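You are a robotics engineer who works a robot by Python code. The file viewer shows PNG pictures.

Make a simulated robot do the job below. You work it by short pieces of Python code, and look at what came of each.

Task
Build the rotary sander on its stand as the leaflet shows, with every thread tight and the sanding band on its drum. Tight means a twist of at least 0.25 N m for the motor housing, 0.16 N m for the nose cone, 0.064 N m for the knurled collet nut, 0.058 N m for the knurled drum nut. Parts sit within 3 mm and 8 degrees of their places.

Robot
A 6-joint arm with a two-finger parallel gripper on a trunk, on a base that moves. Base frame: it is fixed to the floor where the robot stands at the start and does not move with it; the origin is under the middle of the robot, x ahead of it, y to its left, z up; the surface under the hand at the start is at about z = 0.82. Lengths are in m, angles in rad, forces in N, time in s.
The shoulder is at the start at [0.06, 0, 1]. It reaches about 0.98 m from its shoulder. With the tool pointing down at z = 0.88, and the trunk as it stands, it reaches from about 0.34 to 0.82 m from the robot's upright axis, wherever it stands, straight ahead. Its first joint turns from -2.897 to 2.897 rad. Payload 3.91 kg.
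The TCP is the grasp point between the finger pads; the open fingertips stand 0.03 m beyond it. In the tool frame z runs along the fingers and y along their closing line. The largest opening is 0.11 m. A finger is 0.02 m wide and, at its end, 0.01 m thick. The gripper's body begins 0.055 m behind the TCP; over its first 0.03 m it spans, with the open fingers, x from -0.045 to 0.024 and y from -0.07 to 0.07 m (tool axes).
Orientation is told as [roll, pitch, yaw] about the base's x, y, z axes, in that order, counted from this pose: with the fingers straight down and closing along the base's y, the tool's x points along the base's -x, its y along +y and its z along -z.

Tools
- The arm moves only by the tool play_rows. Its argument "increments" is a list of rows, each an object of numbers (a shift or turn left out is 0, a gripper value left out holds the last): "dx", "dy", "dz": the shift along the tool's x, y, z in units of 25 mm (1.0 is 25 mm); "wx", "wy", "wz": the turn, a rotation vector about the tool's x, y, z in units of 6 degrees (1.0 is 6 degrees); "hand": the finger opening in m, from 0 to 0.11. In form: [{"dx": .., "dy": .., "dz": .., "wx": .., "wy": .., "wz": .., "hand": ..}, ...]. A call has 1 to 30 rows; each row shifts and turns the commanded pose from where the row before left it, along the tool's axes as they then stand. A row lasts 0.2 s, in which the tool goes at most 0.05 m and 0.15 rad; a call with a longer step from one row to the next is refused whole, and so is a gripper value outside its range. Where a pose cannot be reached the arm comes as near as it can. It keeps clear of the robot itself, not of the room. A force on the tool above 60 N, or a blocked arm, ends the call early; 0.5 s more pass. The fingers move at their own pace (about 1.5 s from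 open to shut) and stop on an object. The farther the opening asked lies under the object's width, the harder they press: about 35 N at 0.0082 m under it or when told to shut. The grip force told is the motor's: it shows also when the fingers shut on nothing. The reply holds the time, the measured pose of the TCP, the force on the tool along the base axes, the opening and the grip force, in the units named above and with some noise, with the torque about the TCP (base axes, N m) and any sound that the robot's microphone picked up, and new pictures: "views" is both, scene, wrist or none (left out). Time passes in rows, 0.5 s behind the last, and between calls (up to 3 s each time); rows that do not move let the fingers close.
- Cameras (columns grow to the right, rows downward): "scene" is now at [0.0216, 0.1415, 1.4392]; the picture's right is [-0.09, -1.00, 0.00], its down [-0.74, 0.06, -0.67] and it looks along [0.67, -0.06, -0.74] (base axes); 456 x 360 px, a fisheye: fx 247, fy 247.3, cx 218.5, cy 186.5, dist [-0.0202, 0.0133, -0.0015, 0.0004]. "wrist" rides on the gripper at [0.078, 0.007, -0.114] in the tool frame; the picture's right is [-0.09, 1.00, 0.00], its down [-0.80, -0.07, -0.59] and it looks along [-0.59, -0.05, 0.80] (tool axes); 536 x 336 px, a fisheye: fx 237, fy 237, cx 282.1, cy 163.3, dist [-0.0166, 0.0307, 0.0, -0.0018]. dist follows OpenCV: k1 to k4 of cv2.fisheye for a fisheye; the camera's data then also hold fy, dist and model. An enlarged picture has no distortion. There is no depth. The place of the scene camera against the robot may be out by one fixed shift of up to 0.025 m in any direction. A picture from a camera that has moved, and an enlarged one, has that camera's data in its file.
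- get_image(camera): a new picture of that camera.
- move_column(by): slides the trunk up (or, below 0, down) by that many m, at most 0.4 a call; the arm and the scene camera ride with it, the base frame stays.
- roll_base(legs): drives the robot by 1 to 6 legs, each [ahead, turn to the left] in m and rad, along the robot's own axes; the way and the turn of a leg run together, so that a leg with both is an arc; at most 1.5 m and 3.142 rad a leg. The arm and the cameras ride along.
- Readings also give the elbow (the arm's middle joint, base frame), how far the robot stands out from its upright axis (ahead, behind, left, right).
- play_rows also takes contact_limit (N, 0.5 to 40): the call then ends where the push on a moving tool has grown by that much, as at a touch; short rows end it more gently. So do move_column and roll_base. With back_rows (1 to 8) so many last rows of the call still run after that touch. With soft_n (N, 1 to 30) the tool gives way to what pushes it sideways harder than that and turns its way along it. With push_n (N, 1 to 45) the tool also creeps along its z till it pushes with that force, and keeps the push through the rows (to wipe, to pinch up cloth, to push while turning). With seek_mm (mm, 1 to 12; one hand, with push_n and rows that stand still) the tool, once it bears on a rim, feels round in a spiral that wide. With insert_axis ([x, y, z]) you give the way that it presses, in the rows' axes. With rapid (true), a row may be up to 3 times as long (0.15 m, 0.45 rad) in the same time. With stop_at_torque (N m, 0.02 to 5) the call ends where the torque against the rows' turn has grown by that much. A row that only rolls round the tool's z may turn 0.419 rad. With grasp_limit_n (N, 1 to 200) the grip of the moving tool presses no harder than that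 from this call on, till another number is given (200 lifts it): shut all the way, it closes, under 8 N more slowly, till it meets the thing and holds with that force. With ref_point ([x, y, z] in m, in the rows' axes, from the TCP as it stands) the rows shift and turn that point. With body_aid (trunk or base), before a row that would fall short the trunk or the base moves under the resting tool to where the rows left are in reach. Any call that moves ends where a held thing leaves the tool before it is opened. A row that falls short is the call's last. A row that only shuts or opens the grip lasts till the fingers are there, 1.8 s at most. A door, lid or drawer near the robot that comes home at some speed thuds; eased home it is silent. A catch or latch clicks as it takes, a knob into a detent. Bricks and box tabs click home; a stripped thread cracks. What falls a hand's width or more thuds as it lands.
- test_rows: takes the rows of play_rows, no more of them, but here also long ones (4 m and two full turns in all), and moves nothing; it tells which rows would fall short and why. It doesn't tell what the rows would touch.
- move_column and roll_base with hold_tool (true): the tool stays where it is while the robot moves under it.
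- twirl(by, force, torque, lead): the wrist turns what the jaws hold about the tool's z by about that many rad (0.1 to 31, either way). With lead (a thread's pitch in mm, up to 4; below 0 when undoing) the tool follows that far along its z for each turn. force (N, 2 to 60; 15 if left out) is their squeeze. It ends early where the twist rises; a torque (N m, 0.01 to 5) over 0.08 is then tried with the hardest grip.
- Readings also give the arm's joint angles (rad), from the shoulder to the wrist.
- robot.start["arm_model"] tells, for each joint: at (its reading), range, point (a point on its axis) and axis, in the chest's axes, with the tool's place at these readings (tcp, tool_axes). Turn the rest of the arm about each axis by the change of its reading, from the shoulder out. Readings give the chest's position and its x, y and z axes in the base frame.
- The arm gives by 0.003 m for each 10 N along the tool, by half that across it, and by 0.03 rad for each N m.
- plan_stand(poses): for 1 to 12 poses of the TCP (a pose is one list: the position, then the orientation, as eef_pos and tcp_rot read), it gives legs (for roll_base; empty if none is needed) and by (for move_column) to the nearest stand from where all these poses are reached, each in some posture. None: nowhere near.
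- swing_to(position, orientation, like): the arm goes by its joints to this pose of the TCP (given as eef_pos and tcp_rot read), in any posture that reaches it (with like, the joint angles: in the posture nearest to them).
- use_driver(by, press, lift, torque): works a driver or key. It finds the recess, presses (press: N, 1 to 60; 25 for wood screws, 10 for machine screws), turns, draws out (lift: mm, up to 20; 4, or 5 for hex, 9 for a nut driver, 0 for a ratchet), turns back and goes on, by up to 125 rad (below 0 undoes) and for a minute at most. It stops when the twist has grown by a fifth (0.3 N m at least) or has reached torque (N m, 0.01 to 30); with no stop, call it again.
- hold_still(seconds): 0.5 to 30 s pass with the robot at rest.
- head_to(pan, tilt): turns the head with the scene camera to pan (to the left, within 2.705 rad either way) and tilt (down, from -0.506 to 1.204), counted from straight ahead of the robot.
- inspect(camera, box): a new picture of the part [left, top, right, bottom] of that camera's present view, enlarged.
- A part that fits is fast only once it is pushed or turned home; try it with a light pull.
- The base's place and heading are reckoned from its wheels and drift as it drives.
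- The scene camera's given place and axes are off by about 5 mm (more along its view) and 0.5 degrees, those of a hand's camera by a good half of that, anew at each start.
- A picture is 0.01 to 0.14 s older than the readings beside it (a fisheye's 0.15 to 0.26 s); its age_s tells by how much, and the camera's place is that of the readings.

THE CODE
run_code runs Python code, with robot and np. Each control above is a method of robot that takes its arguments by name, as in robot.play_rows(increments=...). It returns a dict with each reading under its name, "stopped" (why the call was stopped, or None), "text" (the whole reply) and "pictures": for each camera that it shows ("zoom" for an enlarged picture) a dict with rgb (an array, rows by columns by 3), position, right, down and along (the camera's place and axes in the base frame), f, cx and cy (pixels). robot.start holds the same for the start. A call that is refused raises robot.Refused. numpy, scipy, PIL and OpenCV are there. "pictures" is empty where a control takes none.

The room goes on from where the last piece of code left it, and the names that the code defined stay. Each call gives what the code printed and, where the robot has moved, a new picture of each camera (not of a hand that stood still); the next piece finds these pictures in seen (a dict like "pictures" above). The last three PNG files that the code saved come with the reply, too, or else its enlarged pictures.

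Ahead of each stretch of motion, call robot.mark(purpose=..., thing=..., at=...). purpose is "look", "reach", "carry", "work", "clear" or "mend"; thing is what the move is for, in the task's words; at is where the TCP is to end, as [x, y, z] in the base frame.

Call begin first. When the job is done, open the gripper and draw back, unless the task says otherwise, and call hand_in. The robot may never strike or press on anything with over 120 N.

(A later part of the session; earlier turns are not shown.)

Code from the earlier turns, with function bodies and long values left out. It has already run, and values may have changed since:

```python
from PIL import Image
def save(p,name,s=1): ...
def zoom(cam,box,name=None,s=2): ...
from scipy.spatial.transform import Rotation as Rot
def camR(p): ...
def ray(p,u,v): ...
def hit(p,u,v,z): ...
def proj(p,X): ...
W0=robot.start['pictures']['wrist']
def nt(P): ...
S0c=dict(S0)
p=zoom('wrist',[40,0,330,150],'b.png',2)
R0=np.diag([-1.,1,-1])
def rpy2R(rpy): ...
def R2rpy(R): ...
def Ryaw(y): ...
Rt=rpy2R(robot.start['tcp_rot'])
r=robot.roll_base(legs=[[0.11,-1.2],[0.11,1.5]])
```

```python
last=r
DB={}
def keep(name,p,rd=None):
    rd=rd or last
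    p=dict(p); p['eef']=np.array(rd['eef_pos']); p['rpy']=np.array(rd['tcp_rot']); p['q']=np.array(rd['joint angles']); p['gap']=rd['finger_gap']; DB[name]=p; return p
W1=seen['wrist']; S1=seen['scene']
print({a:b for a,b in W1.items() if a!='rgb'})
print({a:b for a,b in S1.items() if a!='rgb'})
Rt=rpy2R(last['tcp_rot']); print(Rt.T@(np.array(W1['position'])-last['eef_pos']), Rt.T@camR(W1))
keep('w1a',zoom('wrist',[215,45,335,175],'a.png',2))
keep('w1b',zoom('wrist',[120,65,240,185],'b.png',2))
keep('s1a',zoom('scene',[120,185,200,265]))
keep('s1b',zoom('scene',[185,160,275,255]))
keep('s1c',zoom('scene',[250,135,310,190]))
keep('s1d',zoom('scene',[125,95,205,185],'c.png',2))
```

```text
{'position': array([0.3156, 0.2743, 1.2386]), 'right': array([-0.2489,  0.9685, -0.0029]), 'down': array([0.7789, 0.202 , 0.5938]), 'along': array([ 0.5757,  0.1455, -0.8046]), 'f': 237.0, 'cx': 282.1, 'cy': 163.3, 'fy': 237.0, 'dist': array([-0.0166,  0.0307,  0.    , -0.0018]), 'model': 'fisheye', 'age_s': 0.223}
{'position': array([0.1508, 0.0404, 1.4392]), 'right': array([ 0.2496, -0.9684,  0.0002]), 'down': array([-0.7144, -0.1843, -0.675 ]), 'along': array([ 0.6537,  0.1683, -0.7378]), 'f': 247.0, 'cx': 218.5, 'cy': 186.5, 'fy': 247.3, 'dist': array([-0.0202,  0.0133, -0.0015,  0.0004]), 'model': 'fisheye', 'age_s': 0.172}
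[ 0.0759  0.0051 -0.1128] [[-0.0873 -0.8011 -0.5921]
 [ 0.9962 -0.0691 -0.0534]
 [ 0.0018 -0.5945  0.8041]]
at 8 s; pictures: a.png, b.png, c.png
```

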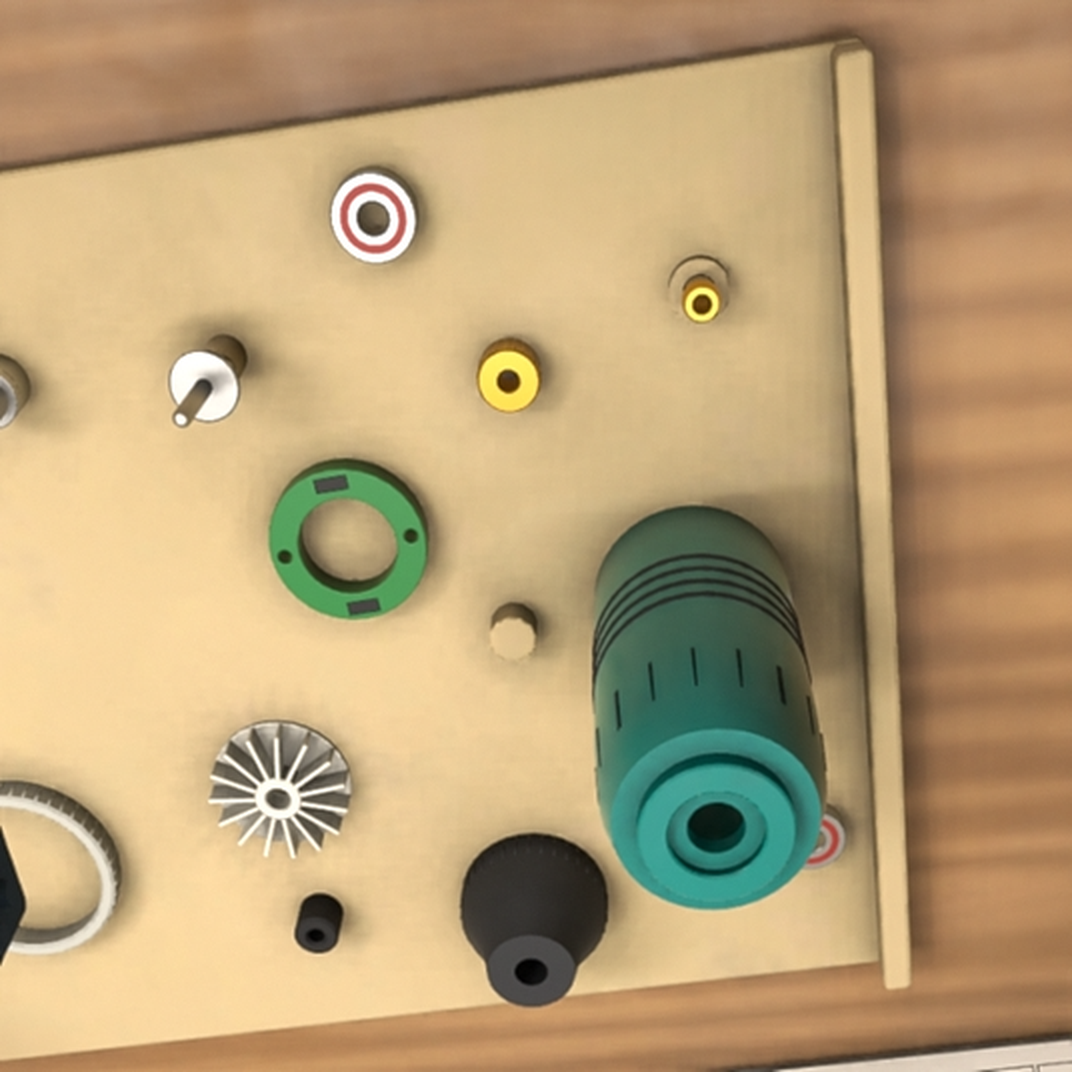

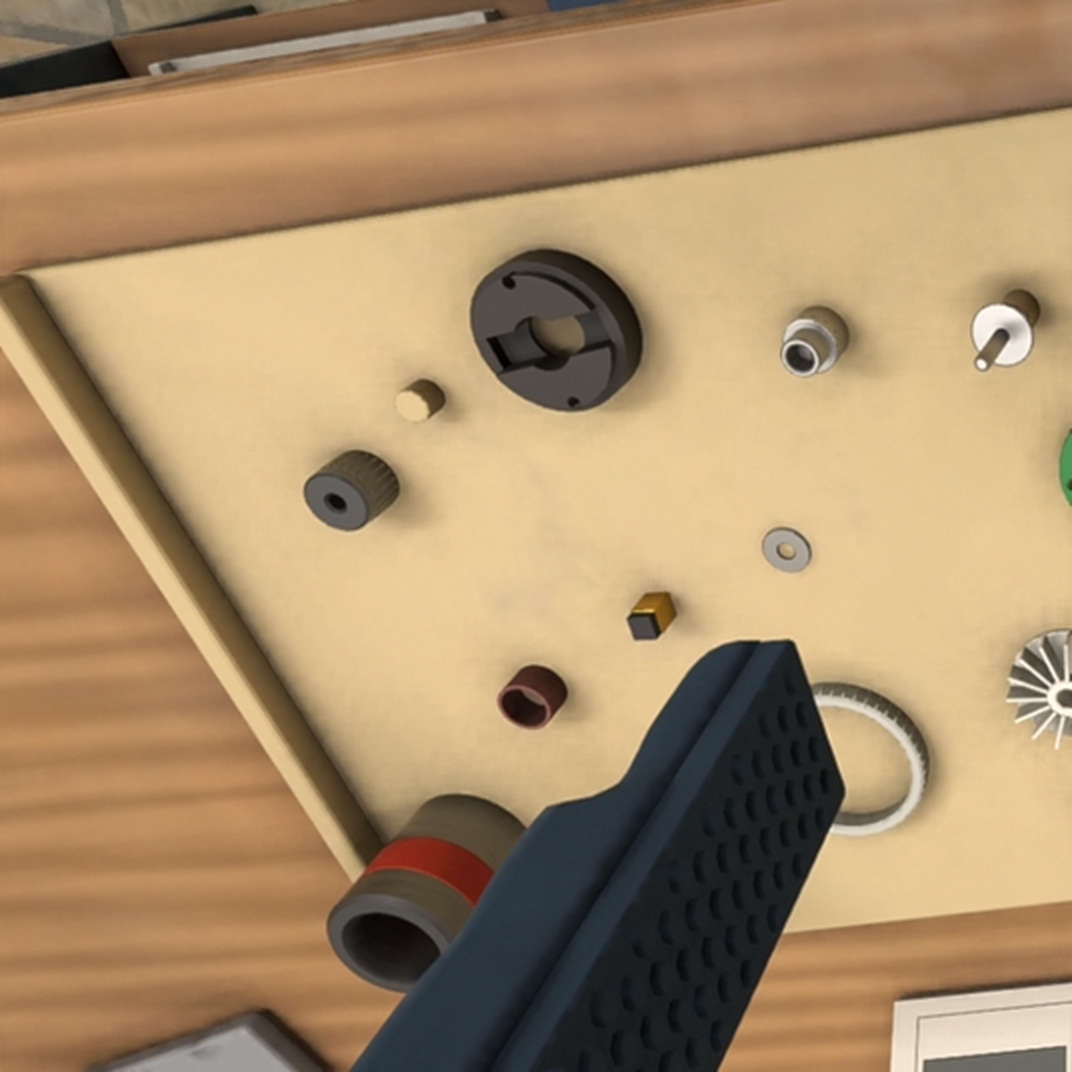

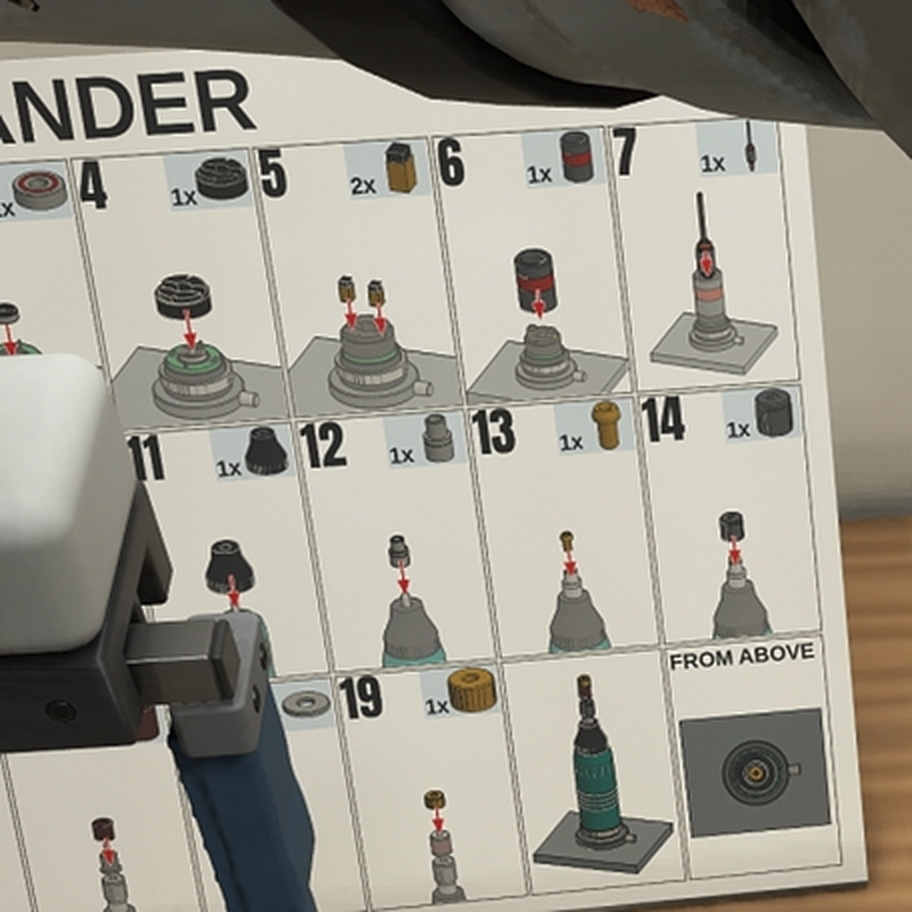

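```python
L=[]
for i in range(8):
    r=robot.hold_still(seconds=0.5); g=robot.get_image(camera='wrist')['pictures']['wrist']
    L.append(np.r_[r['eef_pos'],r['tcp_rot'],r['joint angles'],g['position'],g['right'],g['along'],r['chest position'],r['wrist_force'],r['finger_gap']])
L=np.array(L); print(L[:,:13]); print(L[:,13:]); print(L.std(0)); print(r['text'])
```

```text
[[ 0.389   0.2945  1.1256 -0.001   0.001   0.339  -0.838   0.003   0.      1.855   0.      1.285   0.838 ]
 [ 0.3889  0.2945  1.1256 -0.001   0.001   0.339  -0.838   0.003   0.      1.855   0.      1.285   0.838 ]
 [ 0.389   0.2945  1.1256 -0.001   0.001   0.339  -0.838   0.003   0.      1.855   0.      1.285   0.838 ]
 [ 0.3889  0.2945  1.1256 -0.001   0.001   0.339  -0.838   0.003   0.      1.855   0.      1.285   0.838 ]
 [ 0.3889  0.2945  1.1256 -0.001   0.001   0.339  -0.838   0.003   0.      1.855   0.      1.285   0.838 ]
 [ 0.3889  0.2945  1.1256 -0.001   0.001   0.339  -0.838   0.003   0.      1.855   0.      1.285   0.838 ]
 [ 0.3889  0.2945  1.1256 -0.001   0.001   0.339  -0.838   0.003   0.      1.855   0.      1.285   0.838 ]
 [ 0.3889  0.2945  1.1256 -0.001   0.001   0.339  -0.838   0.003   0.      1.855   0.      1.285   0.838 ]]
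[[ 0.3158  0.2741  1.2386 -0.2489  0.9685 -0.0028  0.5754  0.1455 -0.8048  0.1768 -0.0998  1.0003 -0.2    -0.6     0.      0.1101]
 [ 0.3157  0.2742  1.2386 -0.249   0.9685 -0.0028  0.5755  0.1456 -0.8047  0.1768 -0.0998  1.0003 -0.3    -0.3     0.      0.1101]
 [ 0.3158  0.2742  1.2386 -0.249   0.9685 -0.0028  0.5755  0.1456 -0.8047  0.1768 -0.0998  1.0003 -0.5    -0.1     0.2     0.1101]
 [ 0.3158  0.2742  1.2386 -0.249   0.9685 -0.0028  0.5755  0.1456 -0.8047  0.1768 -0.0998  1.0003 -1.2    -0.5     0.4     0.1101]
 [ 0.3158  0.2742  1.2386 -0.249   0.9685 -0.0028  0.5755  0.1456 -0.8047  0.1768 -0.0998  1.0003 -0.3    -0.1     0.1     0.1101]
 [ 0.3158  0.2742  1.2386 -0.249   0.9685 -0.0028  0.5755  0.1456 -0.8047  0.1768 -0.0998  1.0003 -0.1     0.7    -1.      0.1101]
 [ 0.3157  0.2742  1.2386 -0.249   0.9685 -0.0028  0.5755  0.1456 -0.8047  0.1768 -0.0998  1.0003  0.4     0.     -0.2     0.1101]
 [ 0.3157  0.2742  1.2386 -0.249   0.9685 -0.0028  0.5755  0.1456 -0.8047  0.1768 -0.0998  1.0003  0.2     0.7    -0.2     0.1101]]
[0.     0.     0.     0.     0.     0.     0.     0.     0.     0.     0.     0.     0.     0.     0.     0.     0.     0.     0.     0.     0.     0.
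 0.     0.     0.     0.45   0.4603 0.3919 0.    ]
time: 11.6
eef_pos: [0.3889, 0.2945, 1.1256]
tcp_rot: [-0.001, 0.001, 0.339]
wrist_force: [0.2, 0.7, -0.2]
mean force: [0.13, -0.15, 0.1]
ft_torque: [0.01, 0.01, 0.03]
finger_gap: 0.1101
grip_force: 0.1
joint angles: [-0.838, 0.003, 0.0, 1.855, 0.0, 1.285, 0.838]
elbow: [0.2478, -0.0431, 1.4]
trunk travel left (down, up): [-0.425, 0.185]
robot x, y, heading: [0.1775, -0.1022, 0.343]
stands out: [0.386, 0.26, 0.371, 0.263]
chest position: [0.1768, -0.0998, 1.0003]
chest axes: [[0.9426, 0.3339, 0.0], [-0.3339, 0.9426, -0.0001], [0.0, 0.0001, 1.0]]
head pan, tilt: [-0.087, 0.831]
at 12 s; pictures: scene, wrist
```

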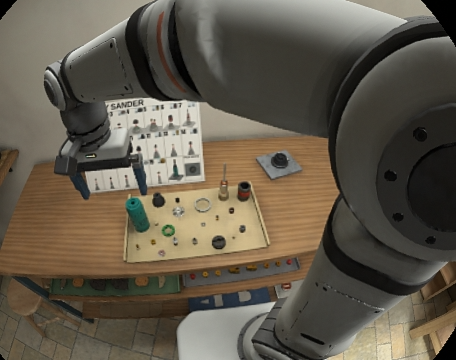

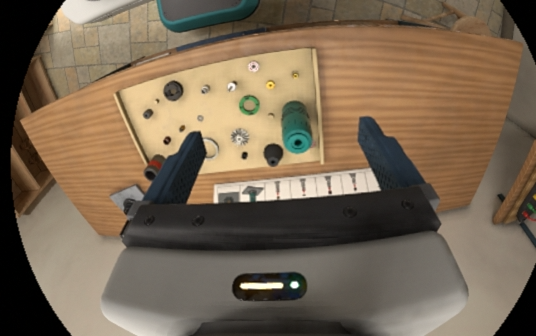

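```python
last=r
from scipy.optimize import least_squares
from scipy.ndimage import map_coordinates, gaussian_filter
keep('w1a',zoom('wrist',[215,45,335,175])); keep('w1b',zoom('wrist',[120,65,240,185]))
A=DB['w1a'];B=DB['w1b']
rough={}
for n,(P,u,v,z) in dict(bearing1=(A,374,218,0.830),collet=(A,700,286,0.826),drumnut=(A,508,381,0.833),mandrel=(A,226,357,0.825),green=(A,349,543,0.830),peg1=(A,514,622,0.824),
   housing=(A,694,600,0.824),fan=(A,280,785,0.825),drum=(A,322,912,0.824),nose=(A,535,903,0.826),bearing2=(A,816,838,0.83),
   holder=(B,545,338,0.838),spindle=(B,822,335,0.824),peg2=(B,427,396,0.824),colletnut=(B,367,480,0.824),washer=(B,786,550,0.825),brush1=(B,660,607,0.824),band=(B,541,690,0.824),ring=(B,845,762,0.83),stator=(B,465,855,0.824)).items():
    rough[n]=hit(P,u/2,v/2,z); print(n,rough[n],nt(rough[n]))
save(DB['s1a'],'a.png',2); save(DB['s1b'],'b.png',2); save(DB['s1c'],'c.png',2)
```

```text
bearing1 [0.4177 0.2486 0.83  ] [0.48  0.075 0.83 ]
collet [0.4146 0.3226 0.826 ] [0.505 0.145 0.826]
drumnut [0.4441 0.2849 0.833 ] [0.518 0.099 0.833]
mandrel [0.4576 0.2202 0.825 ] [0.507 0.034 0.825]
green [0.4932 0.2558 0.83  ] [0.553 0.054 0.83 ]
peg1 [0.5063 0.3    0.824 ] [0.581 0.09  0.824]
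housing [0.4889 0.343  0.824 ] [0.581 0.136 0.824]
fan [0.5684 0.2489 0.825 ] [0.62  0.02  0.825]
drum [0.6075 0.2666 0.824 ] [0.663 0.021 0.824]
nose [0.5879 0.3248 0.826 ] [0.666 0.083 0.826]
bearing2 [0.5451 0.394  0.83  ] [0.652 0.163 0.83 ]
holder [0.4914 0.103  0.838 ] [ 0.494 -0.087  0.838]
spindle [0.4782 0.1691 0.824 ] [ 0.507 -0.021  0.824]
peg2 [0.5222 0.0648 0.824 ] [ 0.509 -0.134  0.824]
colletnut [0.5522 0.046  0.824 ] [ 0.529 -0.163  0.824]
washer [0.5438 0.1624 0.825 ] [ 0.565 -0.052  0.825]
brush1 [0.5727 0.1263 0.824 ] [ 0.578 -0.096  0.824]
band [0.6115 0.0902 0.824 ] [ 0.601 -0.144  0.824]
ring [0.6104 0.1846 0.83  ] [ 0.635 -0.056  0.83 ]
stator [0.6843 0.0621 0.824 ] [ 0.658 -0.197  0.824]
at 12 s; pictures: a.png, b.png, c.png
```

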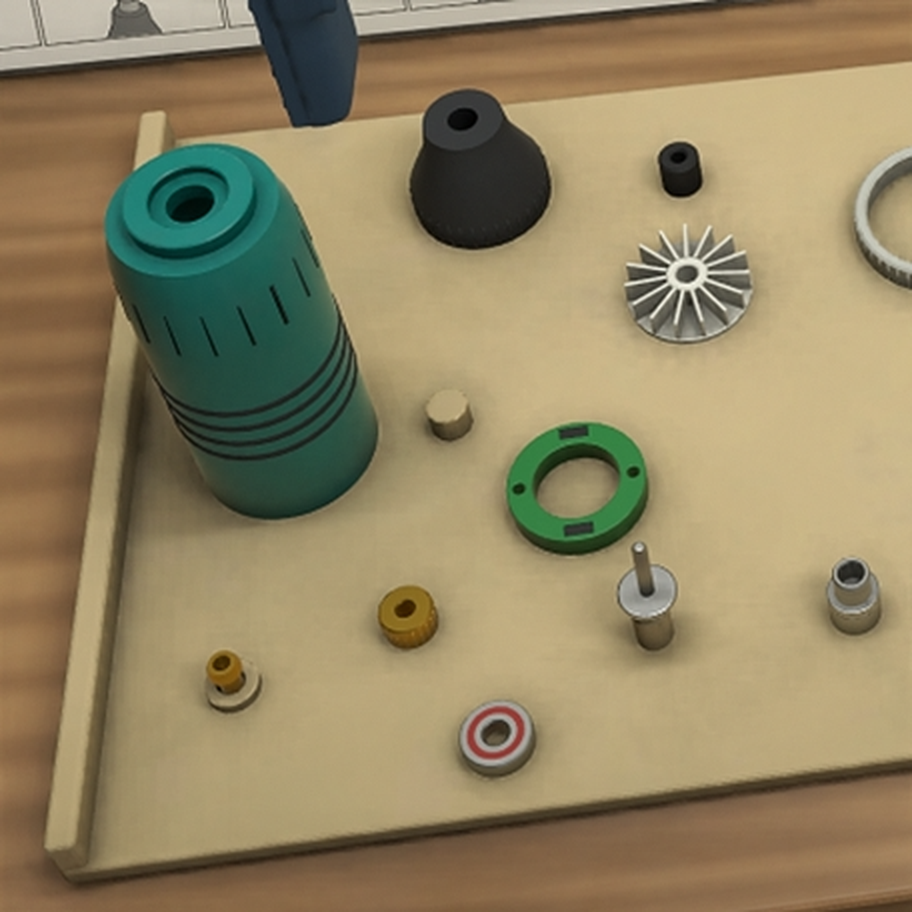

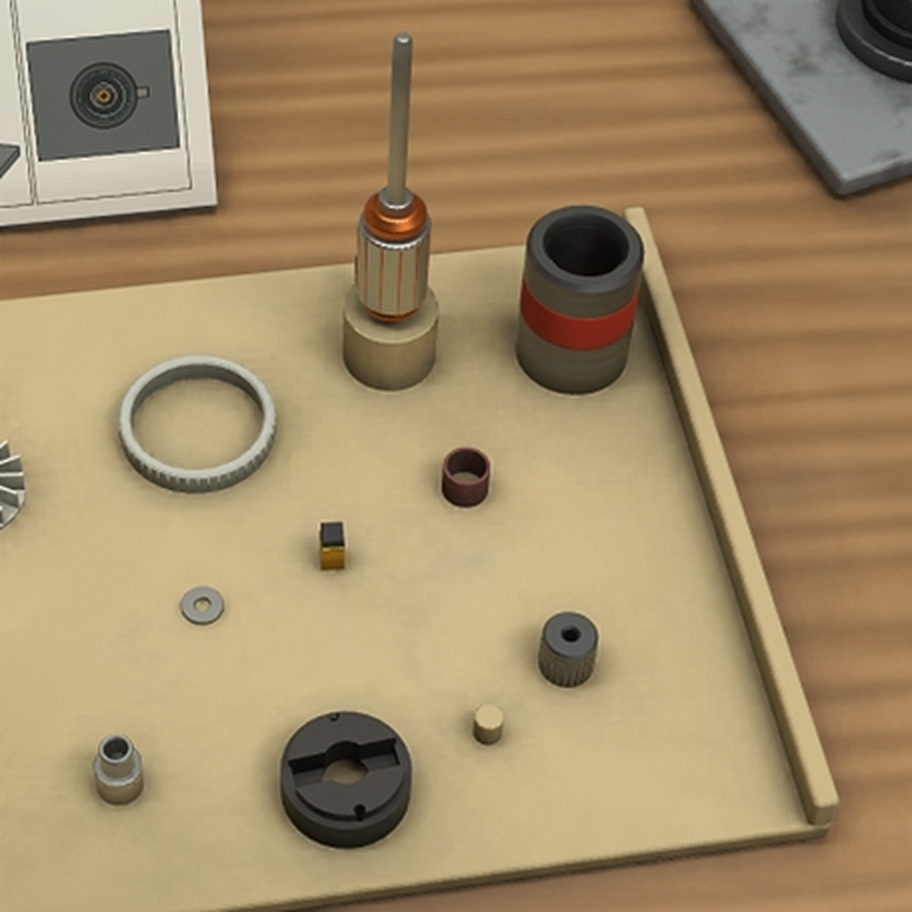

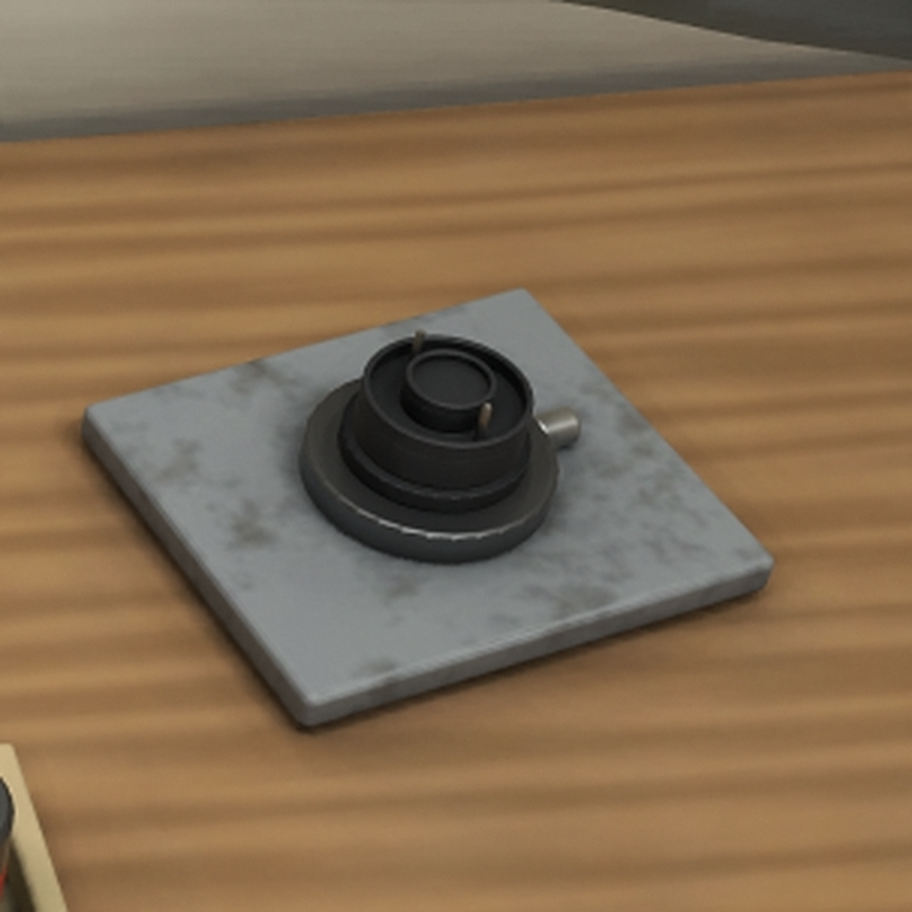

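```python
from scipy.spatial.transform import Slerp
LOG=[]
class St: pass
st=St(); st.P=np.array(last['eef_pos']); st.R=rpy2R(last['tcp_rot']); st.hand=0.11
def meas(): return np.array(last['eef_pos']), rpy2R(last['tcp_rot'])
def brief(r):
    s=f"t={r['time']} P={r['eef_pos']} rot={r['tcp_rot']} F={r['wrist_force']} T={r['ft_torque']} gap={r['finger_gap']} grip={r['grip_force']}"
    if 'mean force' in r: s+=f" meanF={r['mean force']}"
    if r['stopped']: s+=f" STOP:{r['stopped']}"
    std=('time','eef_pos','tcp_rot','wrist_force','ft_torque','finger_gap','grip_force','joint angles','elbow','trunk travel','robot x','stands out','chest','head pan','mean force')
    ex=[l for l in r['text'].split('\n') if l.strip() and not l.startswith(std)]
    if ex: s+=' | '+' | '.join(ex)
    return s
def poses2rows(P,R,Ps,Rs,hands=None):
    rows=[]
    for i,(p,r_) in enumerate(zip(Ps,Rs)):
        d=R.T@(p-P)/0.025; w=Rot.from_matrix(R.T@r_).as_rotvec()/np.radians(6)
        row=dict(dx=float(d[0]),dy=float(d[1]),dz=float(d[2]),wx=float(w[0]),wy=float(w[1]),wz=float(w[2]))
        if hands is not None and hands[i] is not None: row['hand']=float(hands[i])
        rows.append(row); P,R=p,r_
    return rows
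def roundpath(pts,rad):
    pts=[np.array(p,float) for p in pts]; out=[pts[0]]
    for i in range(1,len(pts)-1):
        a,b,c=pts[i-1],pts[i],pts[i+1]; la=np.linalg.norm(b-a); lc=np.linalg.norm(c-b)
        if la<1e-6 or lc<1e-6: continue
        ra=min(rad,la*0.5); rc=min(rad,lc*0.5); s=b+(a-b)/la*ra; e=b+(c-b)/lc*rc
        for t in np.linspace(0,1,12): out.append((1-t)**2*s+2*t*(1-t)*b+t*t*e)
    out.append(pts[-1]); return np.array(out)
def plan(P,R,pts,R1=None,step=0.04,wstep=0.13,rad=0.05,turn=(0,1),nmin=2):
    C=roundpath([P]+list(pts),rad); s=np.r_[0,np.cumsum(np.linalg.norm(np.diff(C,axis=0),axis=1))]; Ltot=s[-1]
    R1=R if R1 is None else R1
    rv=Rot.from_matrix(R.T@R1).as_rotvec() if not isinstance(R1,tuple) else R1[0]
    for n in range(nmin,200):
        k=np.arange(n)+0.5; ramp=min(3.0,n/2.5); v=np.minimum(1,np.minimum(k,n-k)/ramp); u=np.cumsum(v)/v.sum()
        Ps=np.stack([np.interp(u*Ltot,s,C[:,j]) for j in range(3)],1) if Ltot>1e-9 else np.tile(P,(n,1))
        a=np.clip((u-turn[0])/(turn[1]-turn[0]),0,1)
        if np.max(np.diff(np.r_[0,u]))*Ltot<=step and np.max(np.diff(np.r_[0,a]))*np.linalg.norm(rv)<=wstep: break
    Rs=[R@Rot.from_rotvec(rv*x).as_matrix() for x in a]
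    return Ps,Rs,u
def play(rows,quiet=False,**kw):
    global last
    r=robot.play_rows(increments=rows,**kw); last=r; LOG.append(r['text'])
    if not quiet: print(brief(r))
    return r
def go(pts,R1=None,hand=None,hand_at=0.0,still=0,frm='cmd',step=0.04,wstep=0.13,rad=0.05,turn=(0,1),nmin=2,**kw):
    pts=np.atleast_2d(np.array(pts,float))
    P,R=(st.P,st.R) if frm=='cmd' else meas()
    Ps,Rs,u=plan(P,R,pts,R1,step,wstep,rad,turn,nmin)
    hands=[hand if (hand is not None and x>=hand_at) else None for x in u]
    rows=poses2rows(P,R,Ps,Rs,hands)+[{'dx':0.0}]*still
    for i in range(0,len(rows),30):
        r=play(rows[i:i+30],**kw)
        if r['stopped']: break
    if r['stopped']: st.P,st.R=meas()
    else: st.P,st.R=Ps[-1].copy(),Rs[-1]
    if hand is not None: st.hand=hand
    Pm,Rm=meas(); print('  rows',len(rows),'meas-cmd mm',(Pm-st.P)*1000,'mrad',Rot.from_matrix(Rm@st.R.T).as_rotvec()*1000)
    return r
robot.mark(purpose='reach',thing='the speed ring (step 1), reading the leaflet on the way',at=[0.610,0.185,1.02])
r=go([[0.610,0.185,1.02]],Ryaw(-0.3),hand=0.07)
print(r['text'])
```

```text
t=14.0 P=[0.6083, 0.1842, 1.0183] rot=[0.0, 0.007, -0.298] F=[-0.7, 0.9, 0.5] T=[0.01, -0.02, 0.0] gap=0.07 grip=0.1 | joints allow a turn about the tool's z of: [2.094, -3.84]
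  rows 10 meas-cmd mm [-1.7 -0.8 -1.7] mrad [2.062  6.6894 2.    ]
time: 14.0
eef_pos: [0.6083, 0.1842, 1.0183]
tcp_rot: [0.0, 0.007, -0.298]
wrist_force: [-0.7, 0.9, 0.5]
ft_torque: [0.01, -0.02, 0.0]
finger_gap: 0.07
grip_force: 0.1
joint angles: [-0.272, 0.216, 0.0, 1.897, 0.005, 1.03, 0.909]
elbow: [0.3333, -0.011, 1.382]
joints allow a turn about the tool's z of: [2.094, -3.84]
trunk travel left (down, up): [-0.425, 0.185]
robot x, y, heading: [0.1775, -0.1022, 0.343]
stands out: [0.554, 0.26, 0.263, 0.263]
chest position: [0.1767, -0.0999, 1.0004]
chest axes: [[0.9426, 0.3339, 0.0002], [-0.3339, 0.9426, 0.0001], [-0.0001, -0.0001, 1.0]]
head pan, tilt: [-0.087, 0.831]
at 14 s; pictures: scene, wrist
```

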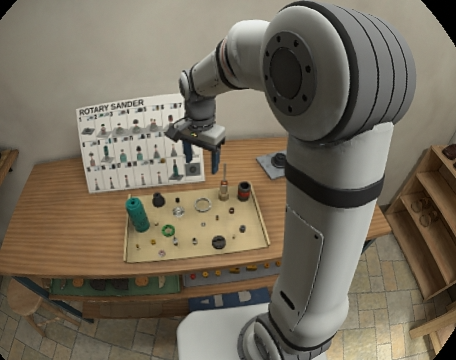

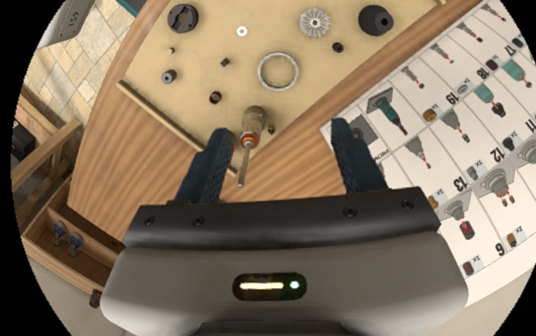

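```python
keep('L1',zoom('scene',[74,98,139,150],'a.png',2.2))
keep('L2',zoom('scene',[80,135,145,195],'b.png',2.2))
keep('L3',zoom('scene',[115,100,180,160],'c.png',2.2))
```

```text
at 14 s; pictures: a.png, b.png, c.png
```

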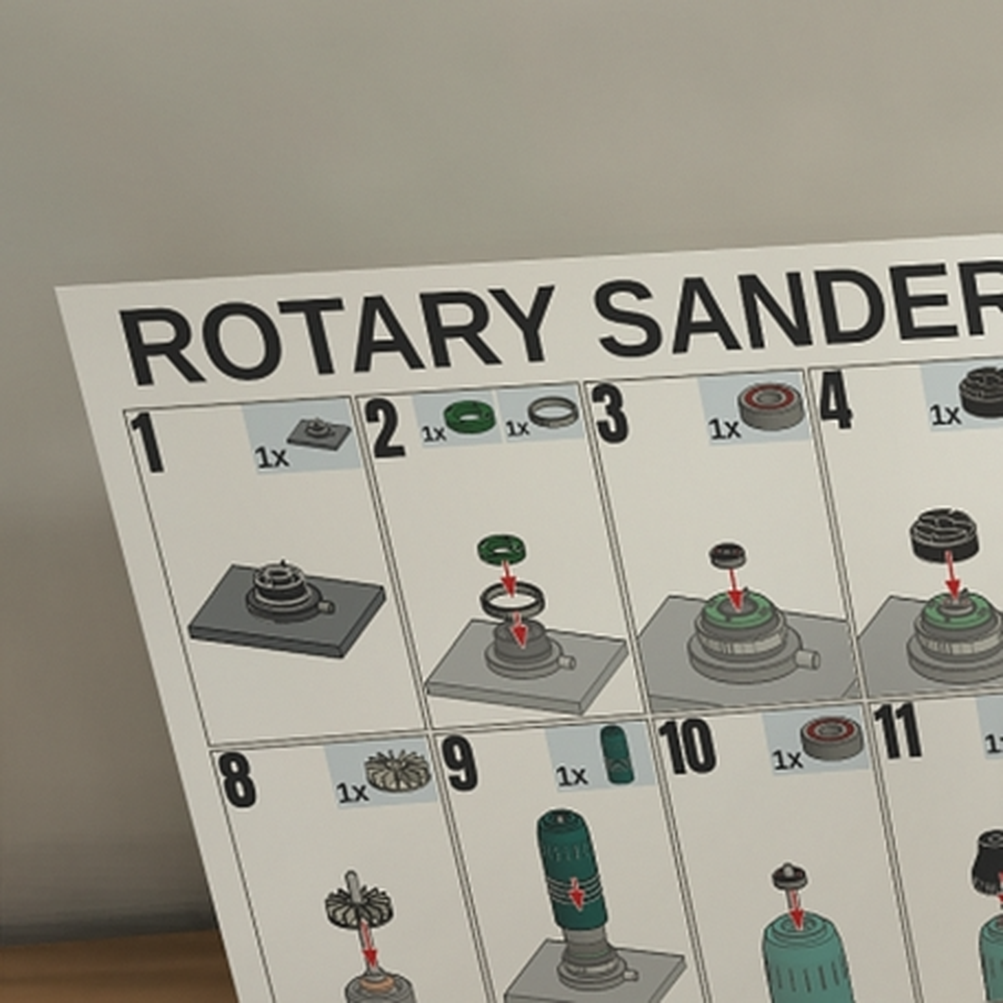

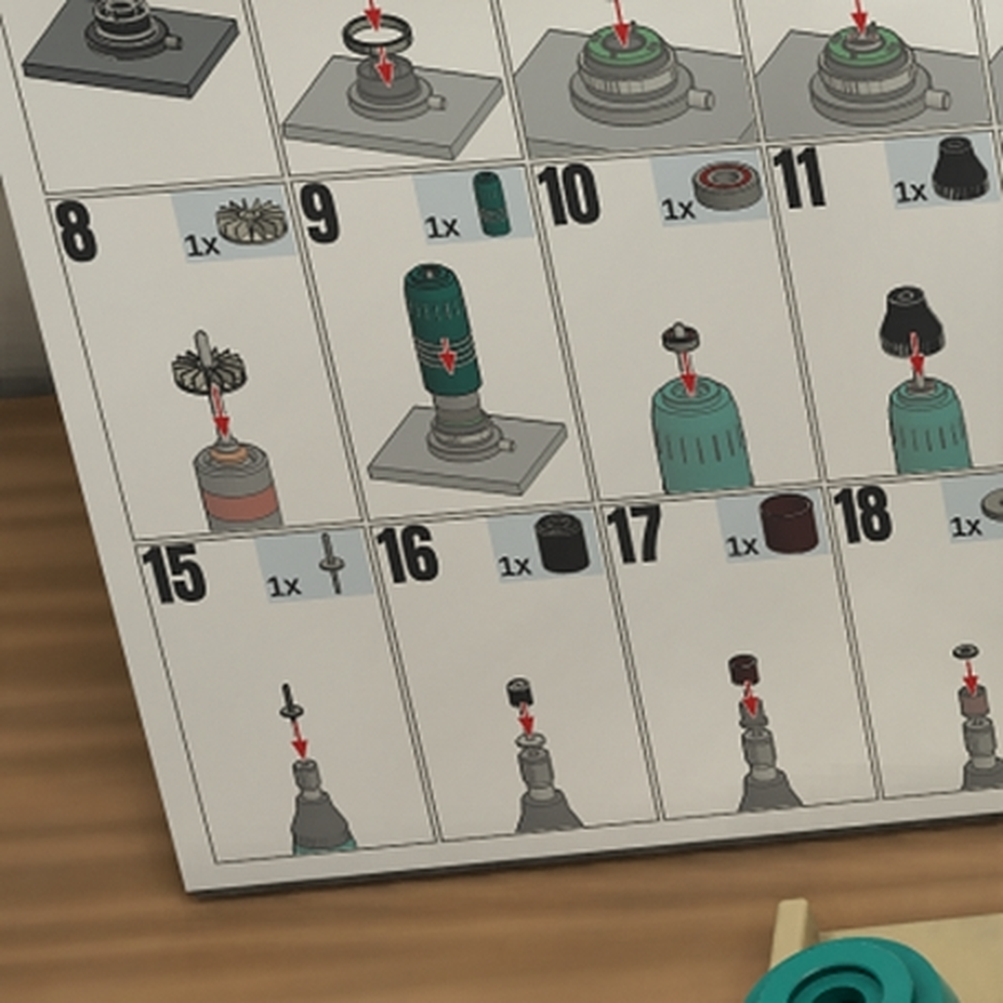

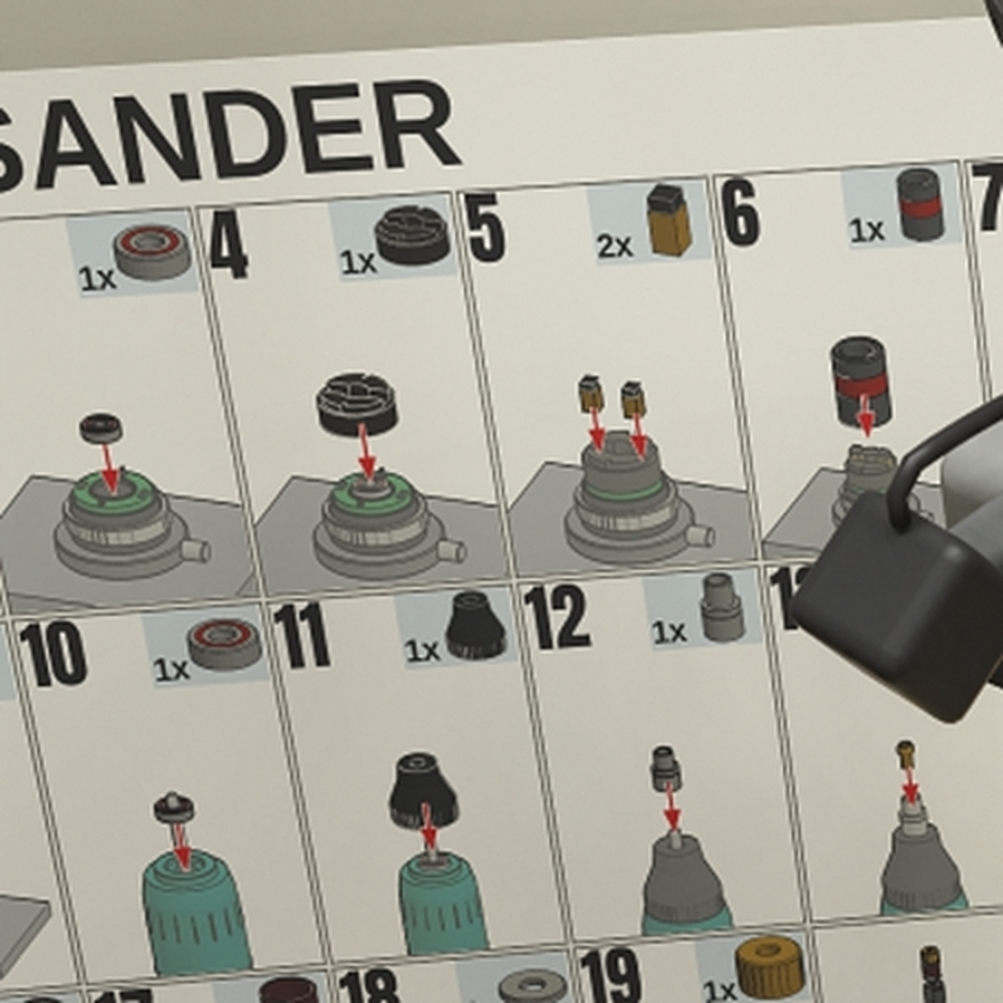

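```python
from PIL import ImageDraw
def look(X,half=None,name=None,cam='wrist',px=None):
    base=robot.get_image(camera=cam)['pictures'][cam]
    X=np.array(X,float); u,v=proj(base,X); H,Wd=base['rgb'].shape[:2]
    if px is None:
        px=max(half/np.linalg.norm(X-base['position'])*base['f'],Wd/12)
    u=np.clip(u,px,Wd-px); v=np.clip(v,px,H-px)
    p=zoom(cam,[round(u-px),round(v-px),round(u+px),round(v+px)])
    return keep(name or 'tmp',p)
def circ(c,r,n=120,a0=0,a1=360,R=None):
    a=np.radians(np.linspace(a0,a1,n)); o=np.stack([r*np.cos(a),r*np.sin(a),0*a],1)
    if R is not None: o=o@R.T
    return np.array(c)+o
def show(p,name,curves=(),pts=(),s=2,crop=None,gain=1.0,gamma=1.0,uv=()):
    a=(np.clip(p['rgb']/255.*gain,0,1)**gamma*255).astype(np.uint8); x0=y0=0
    if crop is not None:
        x0,y0,x1,y1=[int(c) for c in crop]; x0=max(x0,0);y0=max(y0,0); a=a[y0:y1,x0:x1]
    im=Image.fromarray(a); im=im.resize((int(im.width*s),int(im.height*s)),Image.BICUBIC); d=ImageDraw.Draw(im)
    T=lambda q:((np.atleast_2d(q)-[x0,y0]+0.5)*s-0.5)
    cols=['red','lime','cyan','yellow','magenta','orange','white']
    for i,c in enumerate(curves):
        q=T(proj(p,c)); d.line([tuple(x) for x in q],fill=cols[i%7],width=1)
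    for i,c in enumerate(pts):
        for q in T(proj(p,c)): d.line([q[0]-5,q[1],q[0]+5,q[1]],fill=cols[i%7]); d.line([q[0],q[1]-5,q[0],q[1]+5],fill=cols[i%7])
    for i,c in enumerate(uv):
        for q in T(c): d.ellipse([q[0]-1,q[1]-1,q[0]+1,q[1]+1],fill=cols[(i+1)%7])
    if name: im.save(name)
    return im
Pm,Rm=meas()
g=robot.get_image(camera='wrist')['pictures']['wrist']
print(Rm.T@(g['position']-Pm)); print(Rm.T@camR(g))
def T2W(x): Pm,Rm=meas(); return np.array(x)@Rm.T+Pm
for nm,sg in (('a.png',-1),('b.png',1)):
    p=look(T2W([0,sg*0.035,0.015]),px=45,name='fing2_%d'%sg)
    show(p,nm,[T2W([[0.01,sg*.035,-0.02],[0.01,sg*.035,0.03],[-0.01,sg*.035,0.03],[-0.01,sg*.035,-0.02]]),T2W([[0.01,sg*.035,0.03],[0.01,sg*.045,0.03]])],gamma=0.6)
p=look(rough['ring'],0.035,'w2ring'); show(p,'c.png'); print(p['f'],p['cx'],p['cy'])
```

```text
[ 0.0759  0.0063 -0.1141]
[[-0.0881 -0.7989 -0.595 ]
 [ 0.9961 -0.0726 -0.05  ]
 [-0.0032 -0.5971  0.8022]]
1177.6 265.6 768.8
at 14 s; pictures: a.png, b.png, c.png
```

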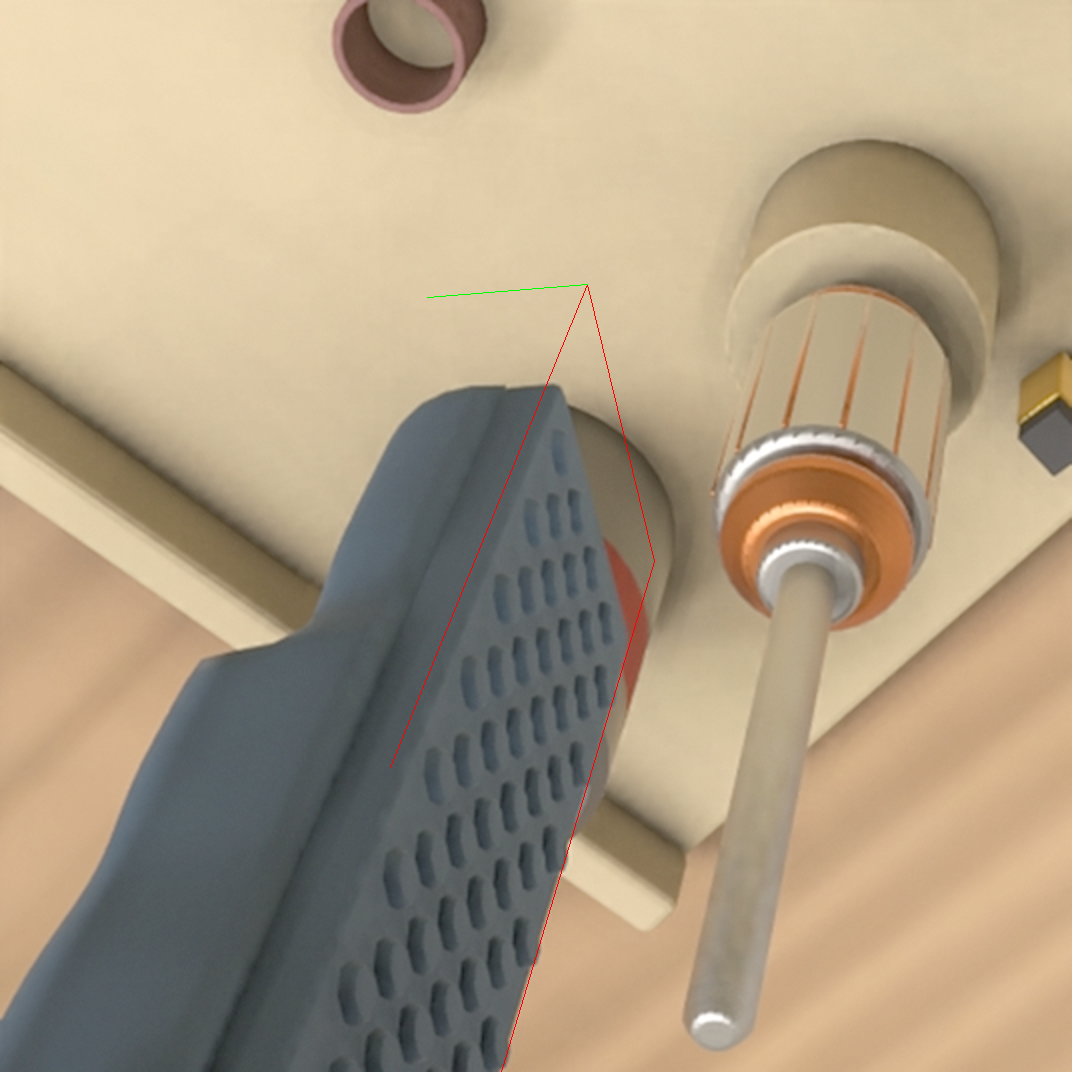

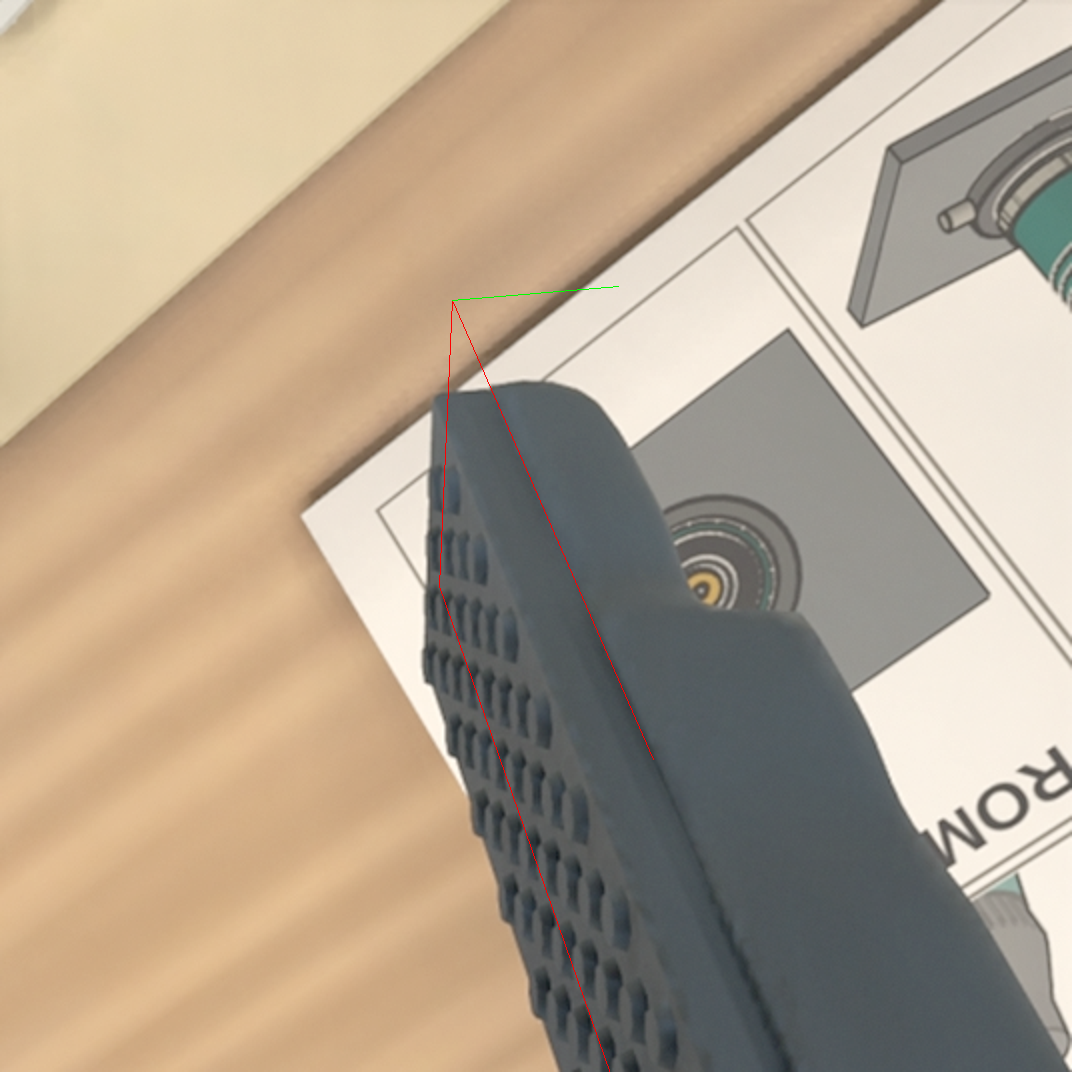

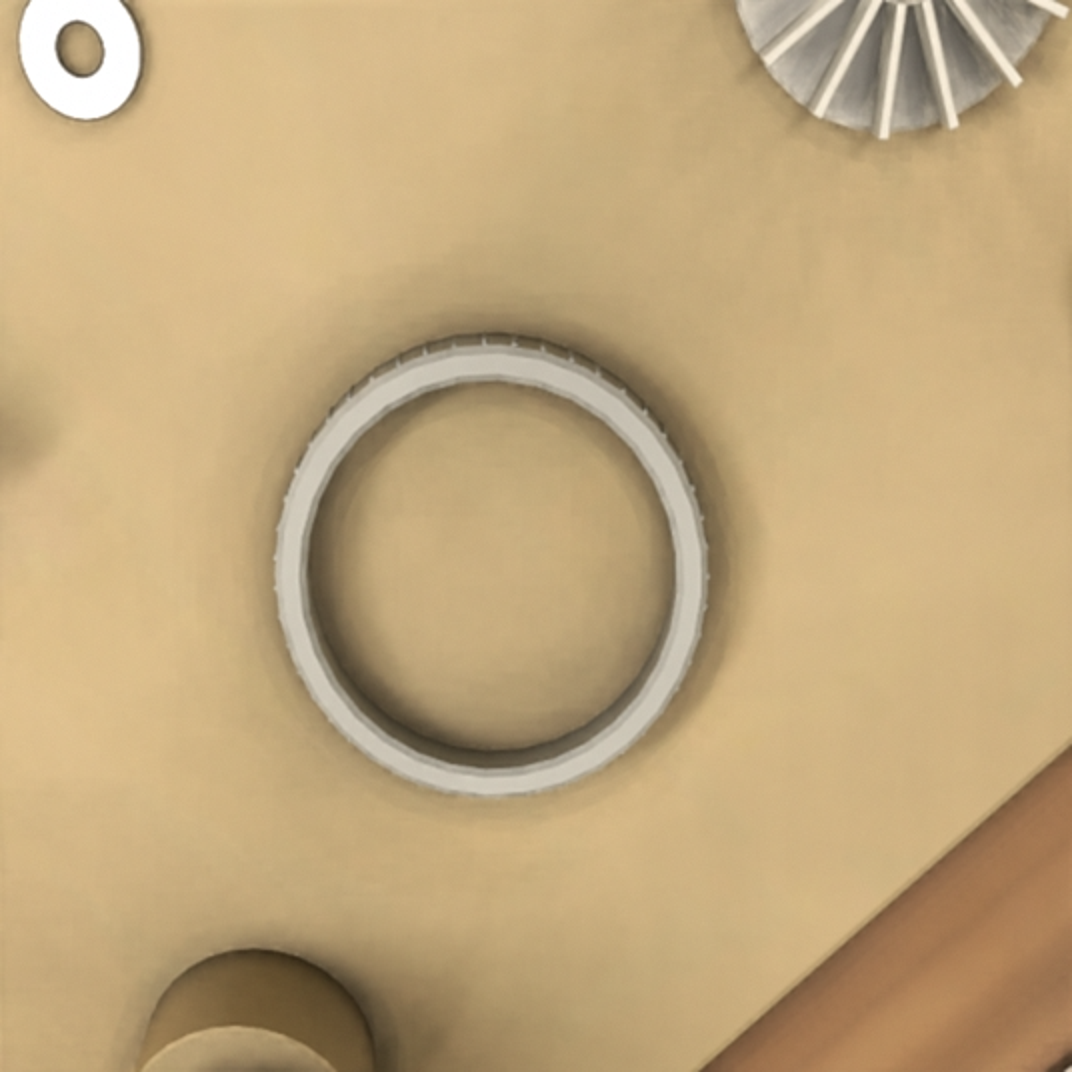

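```python
def rays(p,uv):
    uv=np.atleast_2d(uv); d=np.c_[(uv[:,0]-p['cx'])/p['f'],(uv[:,1]-p['cy'])/p['f'],np.ones(len(uv))]
    d=d@camR(p).T; return d/np.linalg.norm(d,axis=1)[:,None]
def hits(p,uv,z):
    d=rays(p,uv); o=np.array(p['position']); return o+d*((z-o[2])/d[:,2])[:,None]
def edges(p,X3,Xout,search,pol=0,sig=1.0,minG=1.5,gamma=1.0,ch=None):
    """X3 curve points, Xout slightly displaced ones giving the normal's side; pol +1: brighter outward"""
    q=np.atleast_2d(proj(p,X3)); tg=np.gradient(q,axis=0); tg/=np.linalg.norm(tg,axis=1)[:,None]+1e-12
    n=np.c_[-tg[:,1],tg[:,0]]; n*=np.sign(np.sum(n*(np.atleast_2d(proj(p,Xout))-q),1))[:,None]
    im=(p['rgb']/255.)**gamma*255
    if ch is not None: im=(im@np.array(ch,float))[...,None]
    im=gaussian_filter(im,(sig,sig,0)); H,Wd=im.shape[:2]
    s=np.arange(-search-1,search+1.01,0.25); S=q[:,None,:]+s[None,:,None]*n[:,None,:]
    V=np.stack([map_coordinates(im[...,c],[S[...,1],S[...,0]],order=3,mode='nearest') for c in range(im.shape[2])],-1)
    G=np.gradient(V,0.25,axis=1); M=np.sqrt((G**2).mean(-1))
    if pol: M=M*(np.sign(G.sum(-1))==pol)
    out=[];idx=[]
    for i in range(len(q)):
        if not(2<q[i,0]<Wd-3 and 2<q[i,1]<H-3): continue
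        m=M[i]; j=np.argmax(m[3:-3])+3
        if m[j]<minG or m[j]<m[j-1] or m[j]<m[j+1]: continue
        den=m[j-1]-2*m[j]+m[j+1]; dj=0.5*(m[j-1]-m[j+1])/den if den<0 else 0
        out.append(q[i]+(s[j]+dj*0.25)*n[i]); idx.append(i)
    return np.array(out).reshape(-1,2),np.array(idx,int)
def fitc(p,c,r,search=(6,3,2),pol=0,arcs=((0,360),),fixr=False,sig=1.0,minG=1.5,gamma=1.0,ch=None,R=None,free_z=False):
    c=np.array(c,float); Rr=np.eye(3) if R is None else R
    for s_ in search:
        E=[]
        for a0,a1 in arcs:
            n=max(8,int(abs(a1-a0)/360*140))
            e,_=edges(p,circ(c,r,n,a0,a1,R),circ(c,r*1.05,n,a0,a1,R),s_,pol,sig,minG,gamma,ch); E.append(e)
        E=np.vstack(E); d=rays(p,E)@Rr; o=(np.array(p['position'])-c)@Rr
        sc=p['f']/np.linalg.norm(o)
        def res(x):
            z=x[2] if free_z else 0; rr=r if (fixr or free_z) else x[2]
            Hh=o+d*((z-o[2])/d[:,2])[:,None]
            return (np.hypot(Hh[:,0]-x[0],Hh[:,1]-x[1])-rr)*sc
        sol=least_squares(res,[0,0,0 if free_z else r],loss='cauchy',f_scale=0.5,x_scale=1e-4)
        c=c+Rr@np.array([sol.x[0],sol.x[1],sol.x[2] if free_z else 0])
        if not(fixr or free_z): r=sol.x[2]
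    f=sol.fun; inl=np.abs(f)<1
    return dict(c=c,r=r,rms=float(np.sqrt(np.mean(f[inl]**2))),n=int(inl.sum()),N=len(f),E=E,uv=proj(p,c))
def pf(f,n=''): print(n,'c',f['c']*1000,'d %.2f'%(f['r']*2000),'rms %.2f'%f['rms'],f['n'],'/',f['N'])
def sheet(ims,name,cols=3):
    w=max(i.width for i in ims);h=max(i.height for i in ims); rows=(len(ims)+cols-1)//cols
    S=Image.new('RGB',(w*cols,h*rows))
    for k,i in enumerate(ims): S.paste(i,((k%cols)*w,(k//cols)*h))
    S.save(name)
def cropat(p,X,half,size=360,**kw):
    u,v=proj(p,X); h=half/np.linalg.norm(np.array(X)-p['position'])*p['f']; h=int(h)
    return show(p,None,crop=(u-h,v-h,u+h,v+h),s=size/(2*h),**kw)
rough['brush2']=np.array([0.69,0.165,0.83]); rough['arm']=np.array([0.67,0.125,0.86])
ims=[]
for n in ('washer','holder','colletnut','band','brush1','fan','drum','nose','brush2'):
    p=look(rough[n],0.025,'w2'+n); ims.append(cropat(p,rough[n],0.028,pts=[rough[n]]))
sheet(ims,'a.png')
p=look(rough['arm']+[0,0,0.04],0.06,'w2arm'); show(p,'b.png')
```

```text
at 14 s; pictures: a.png, b.png
```

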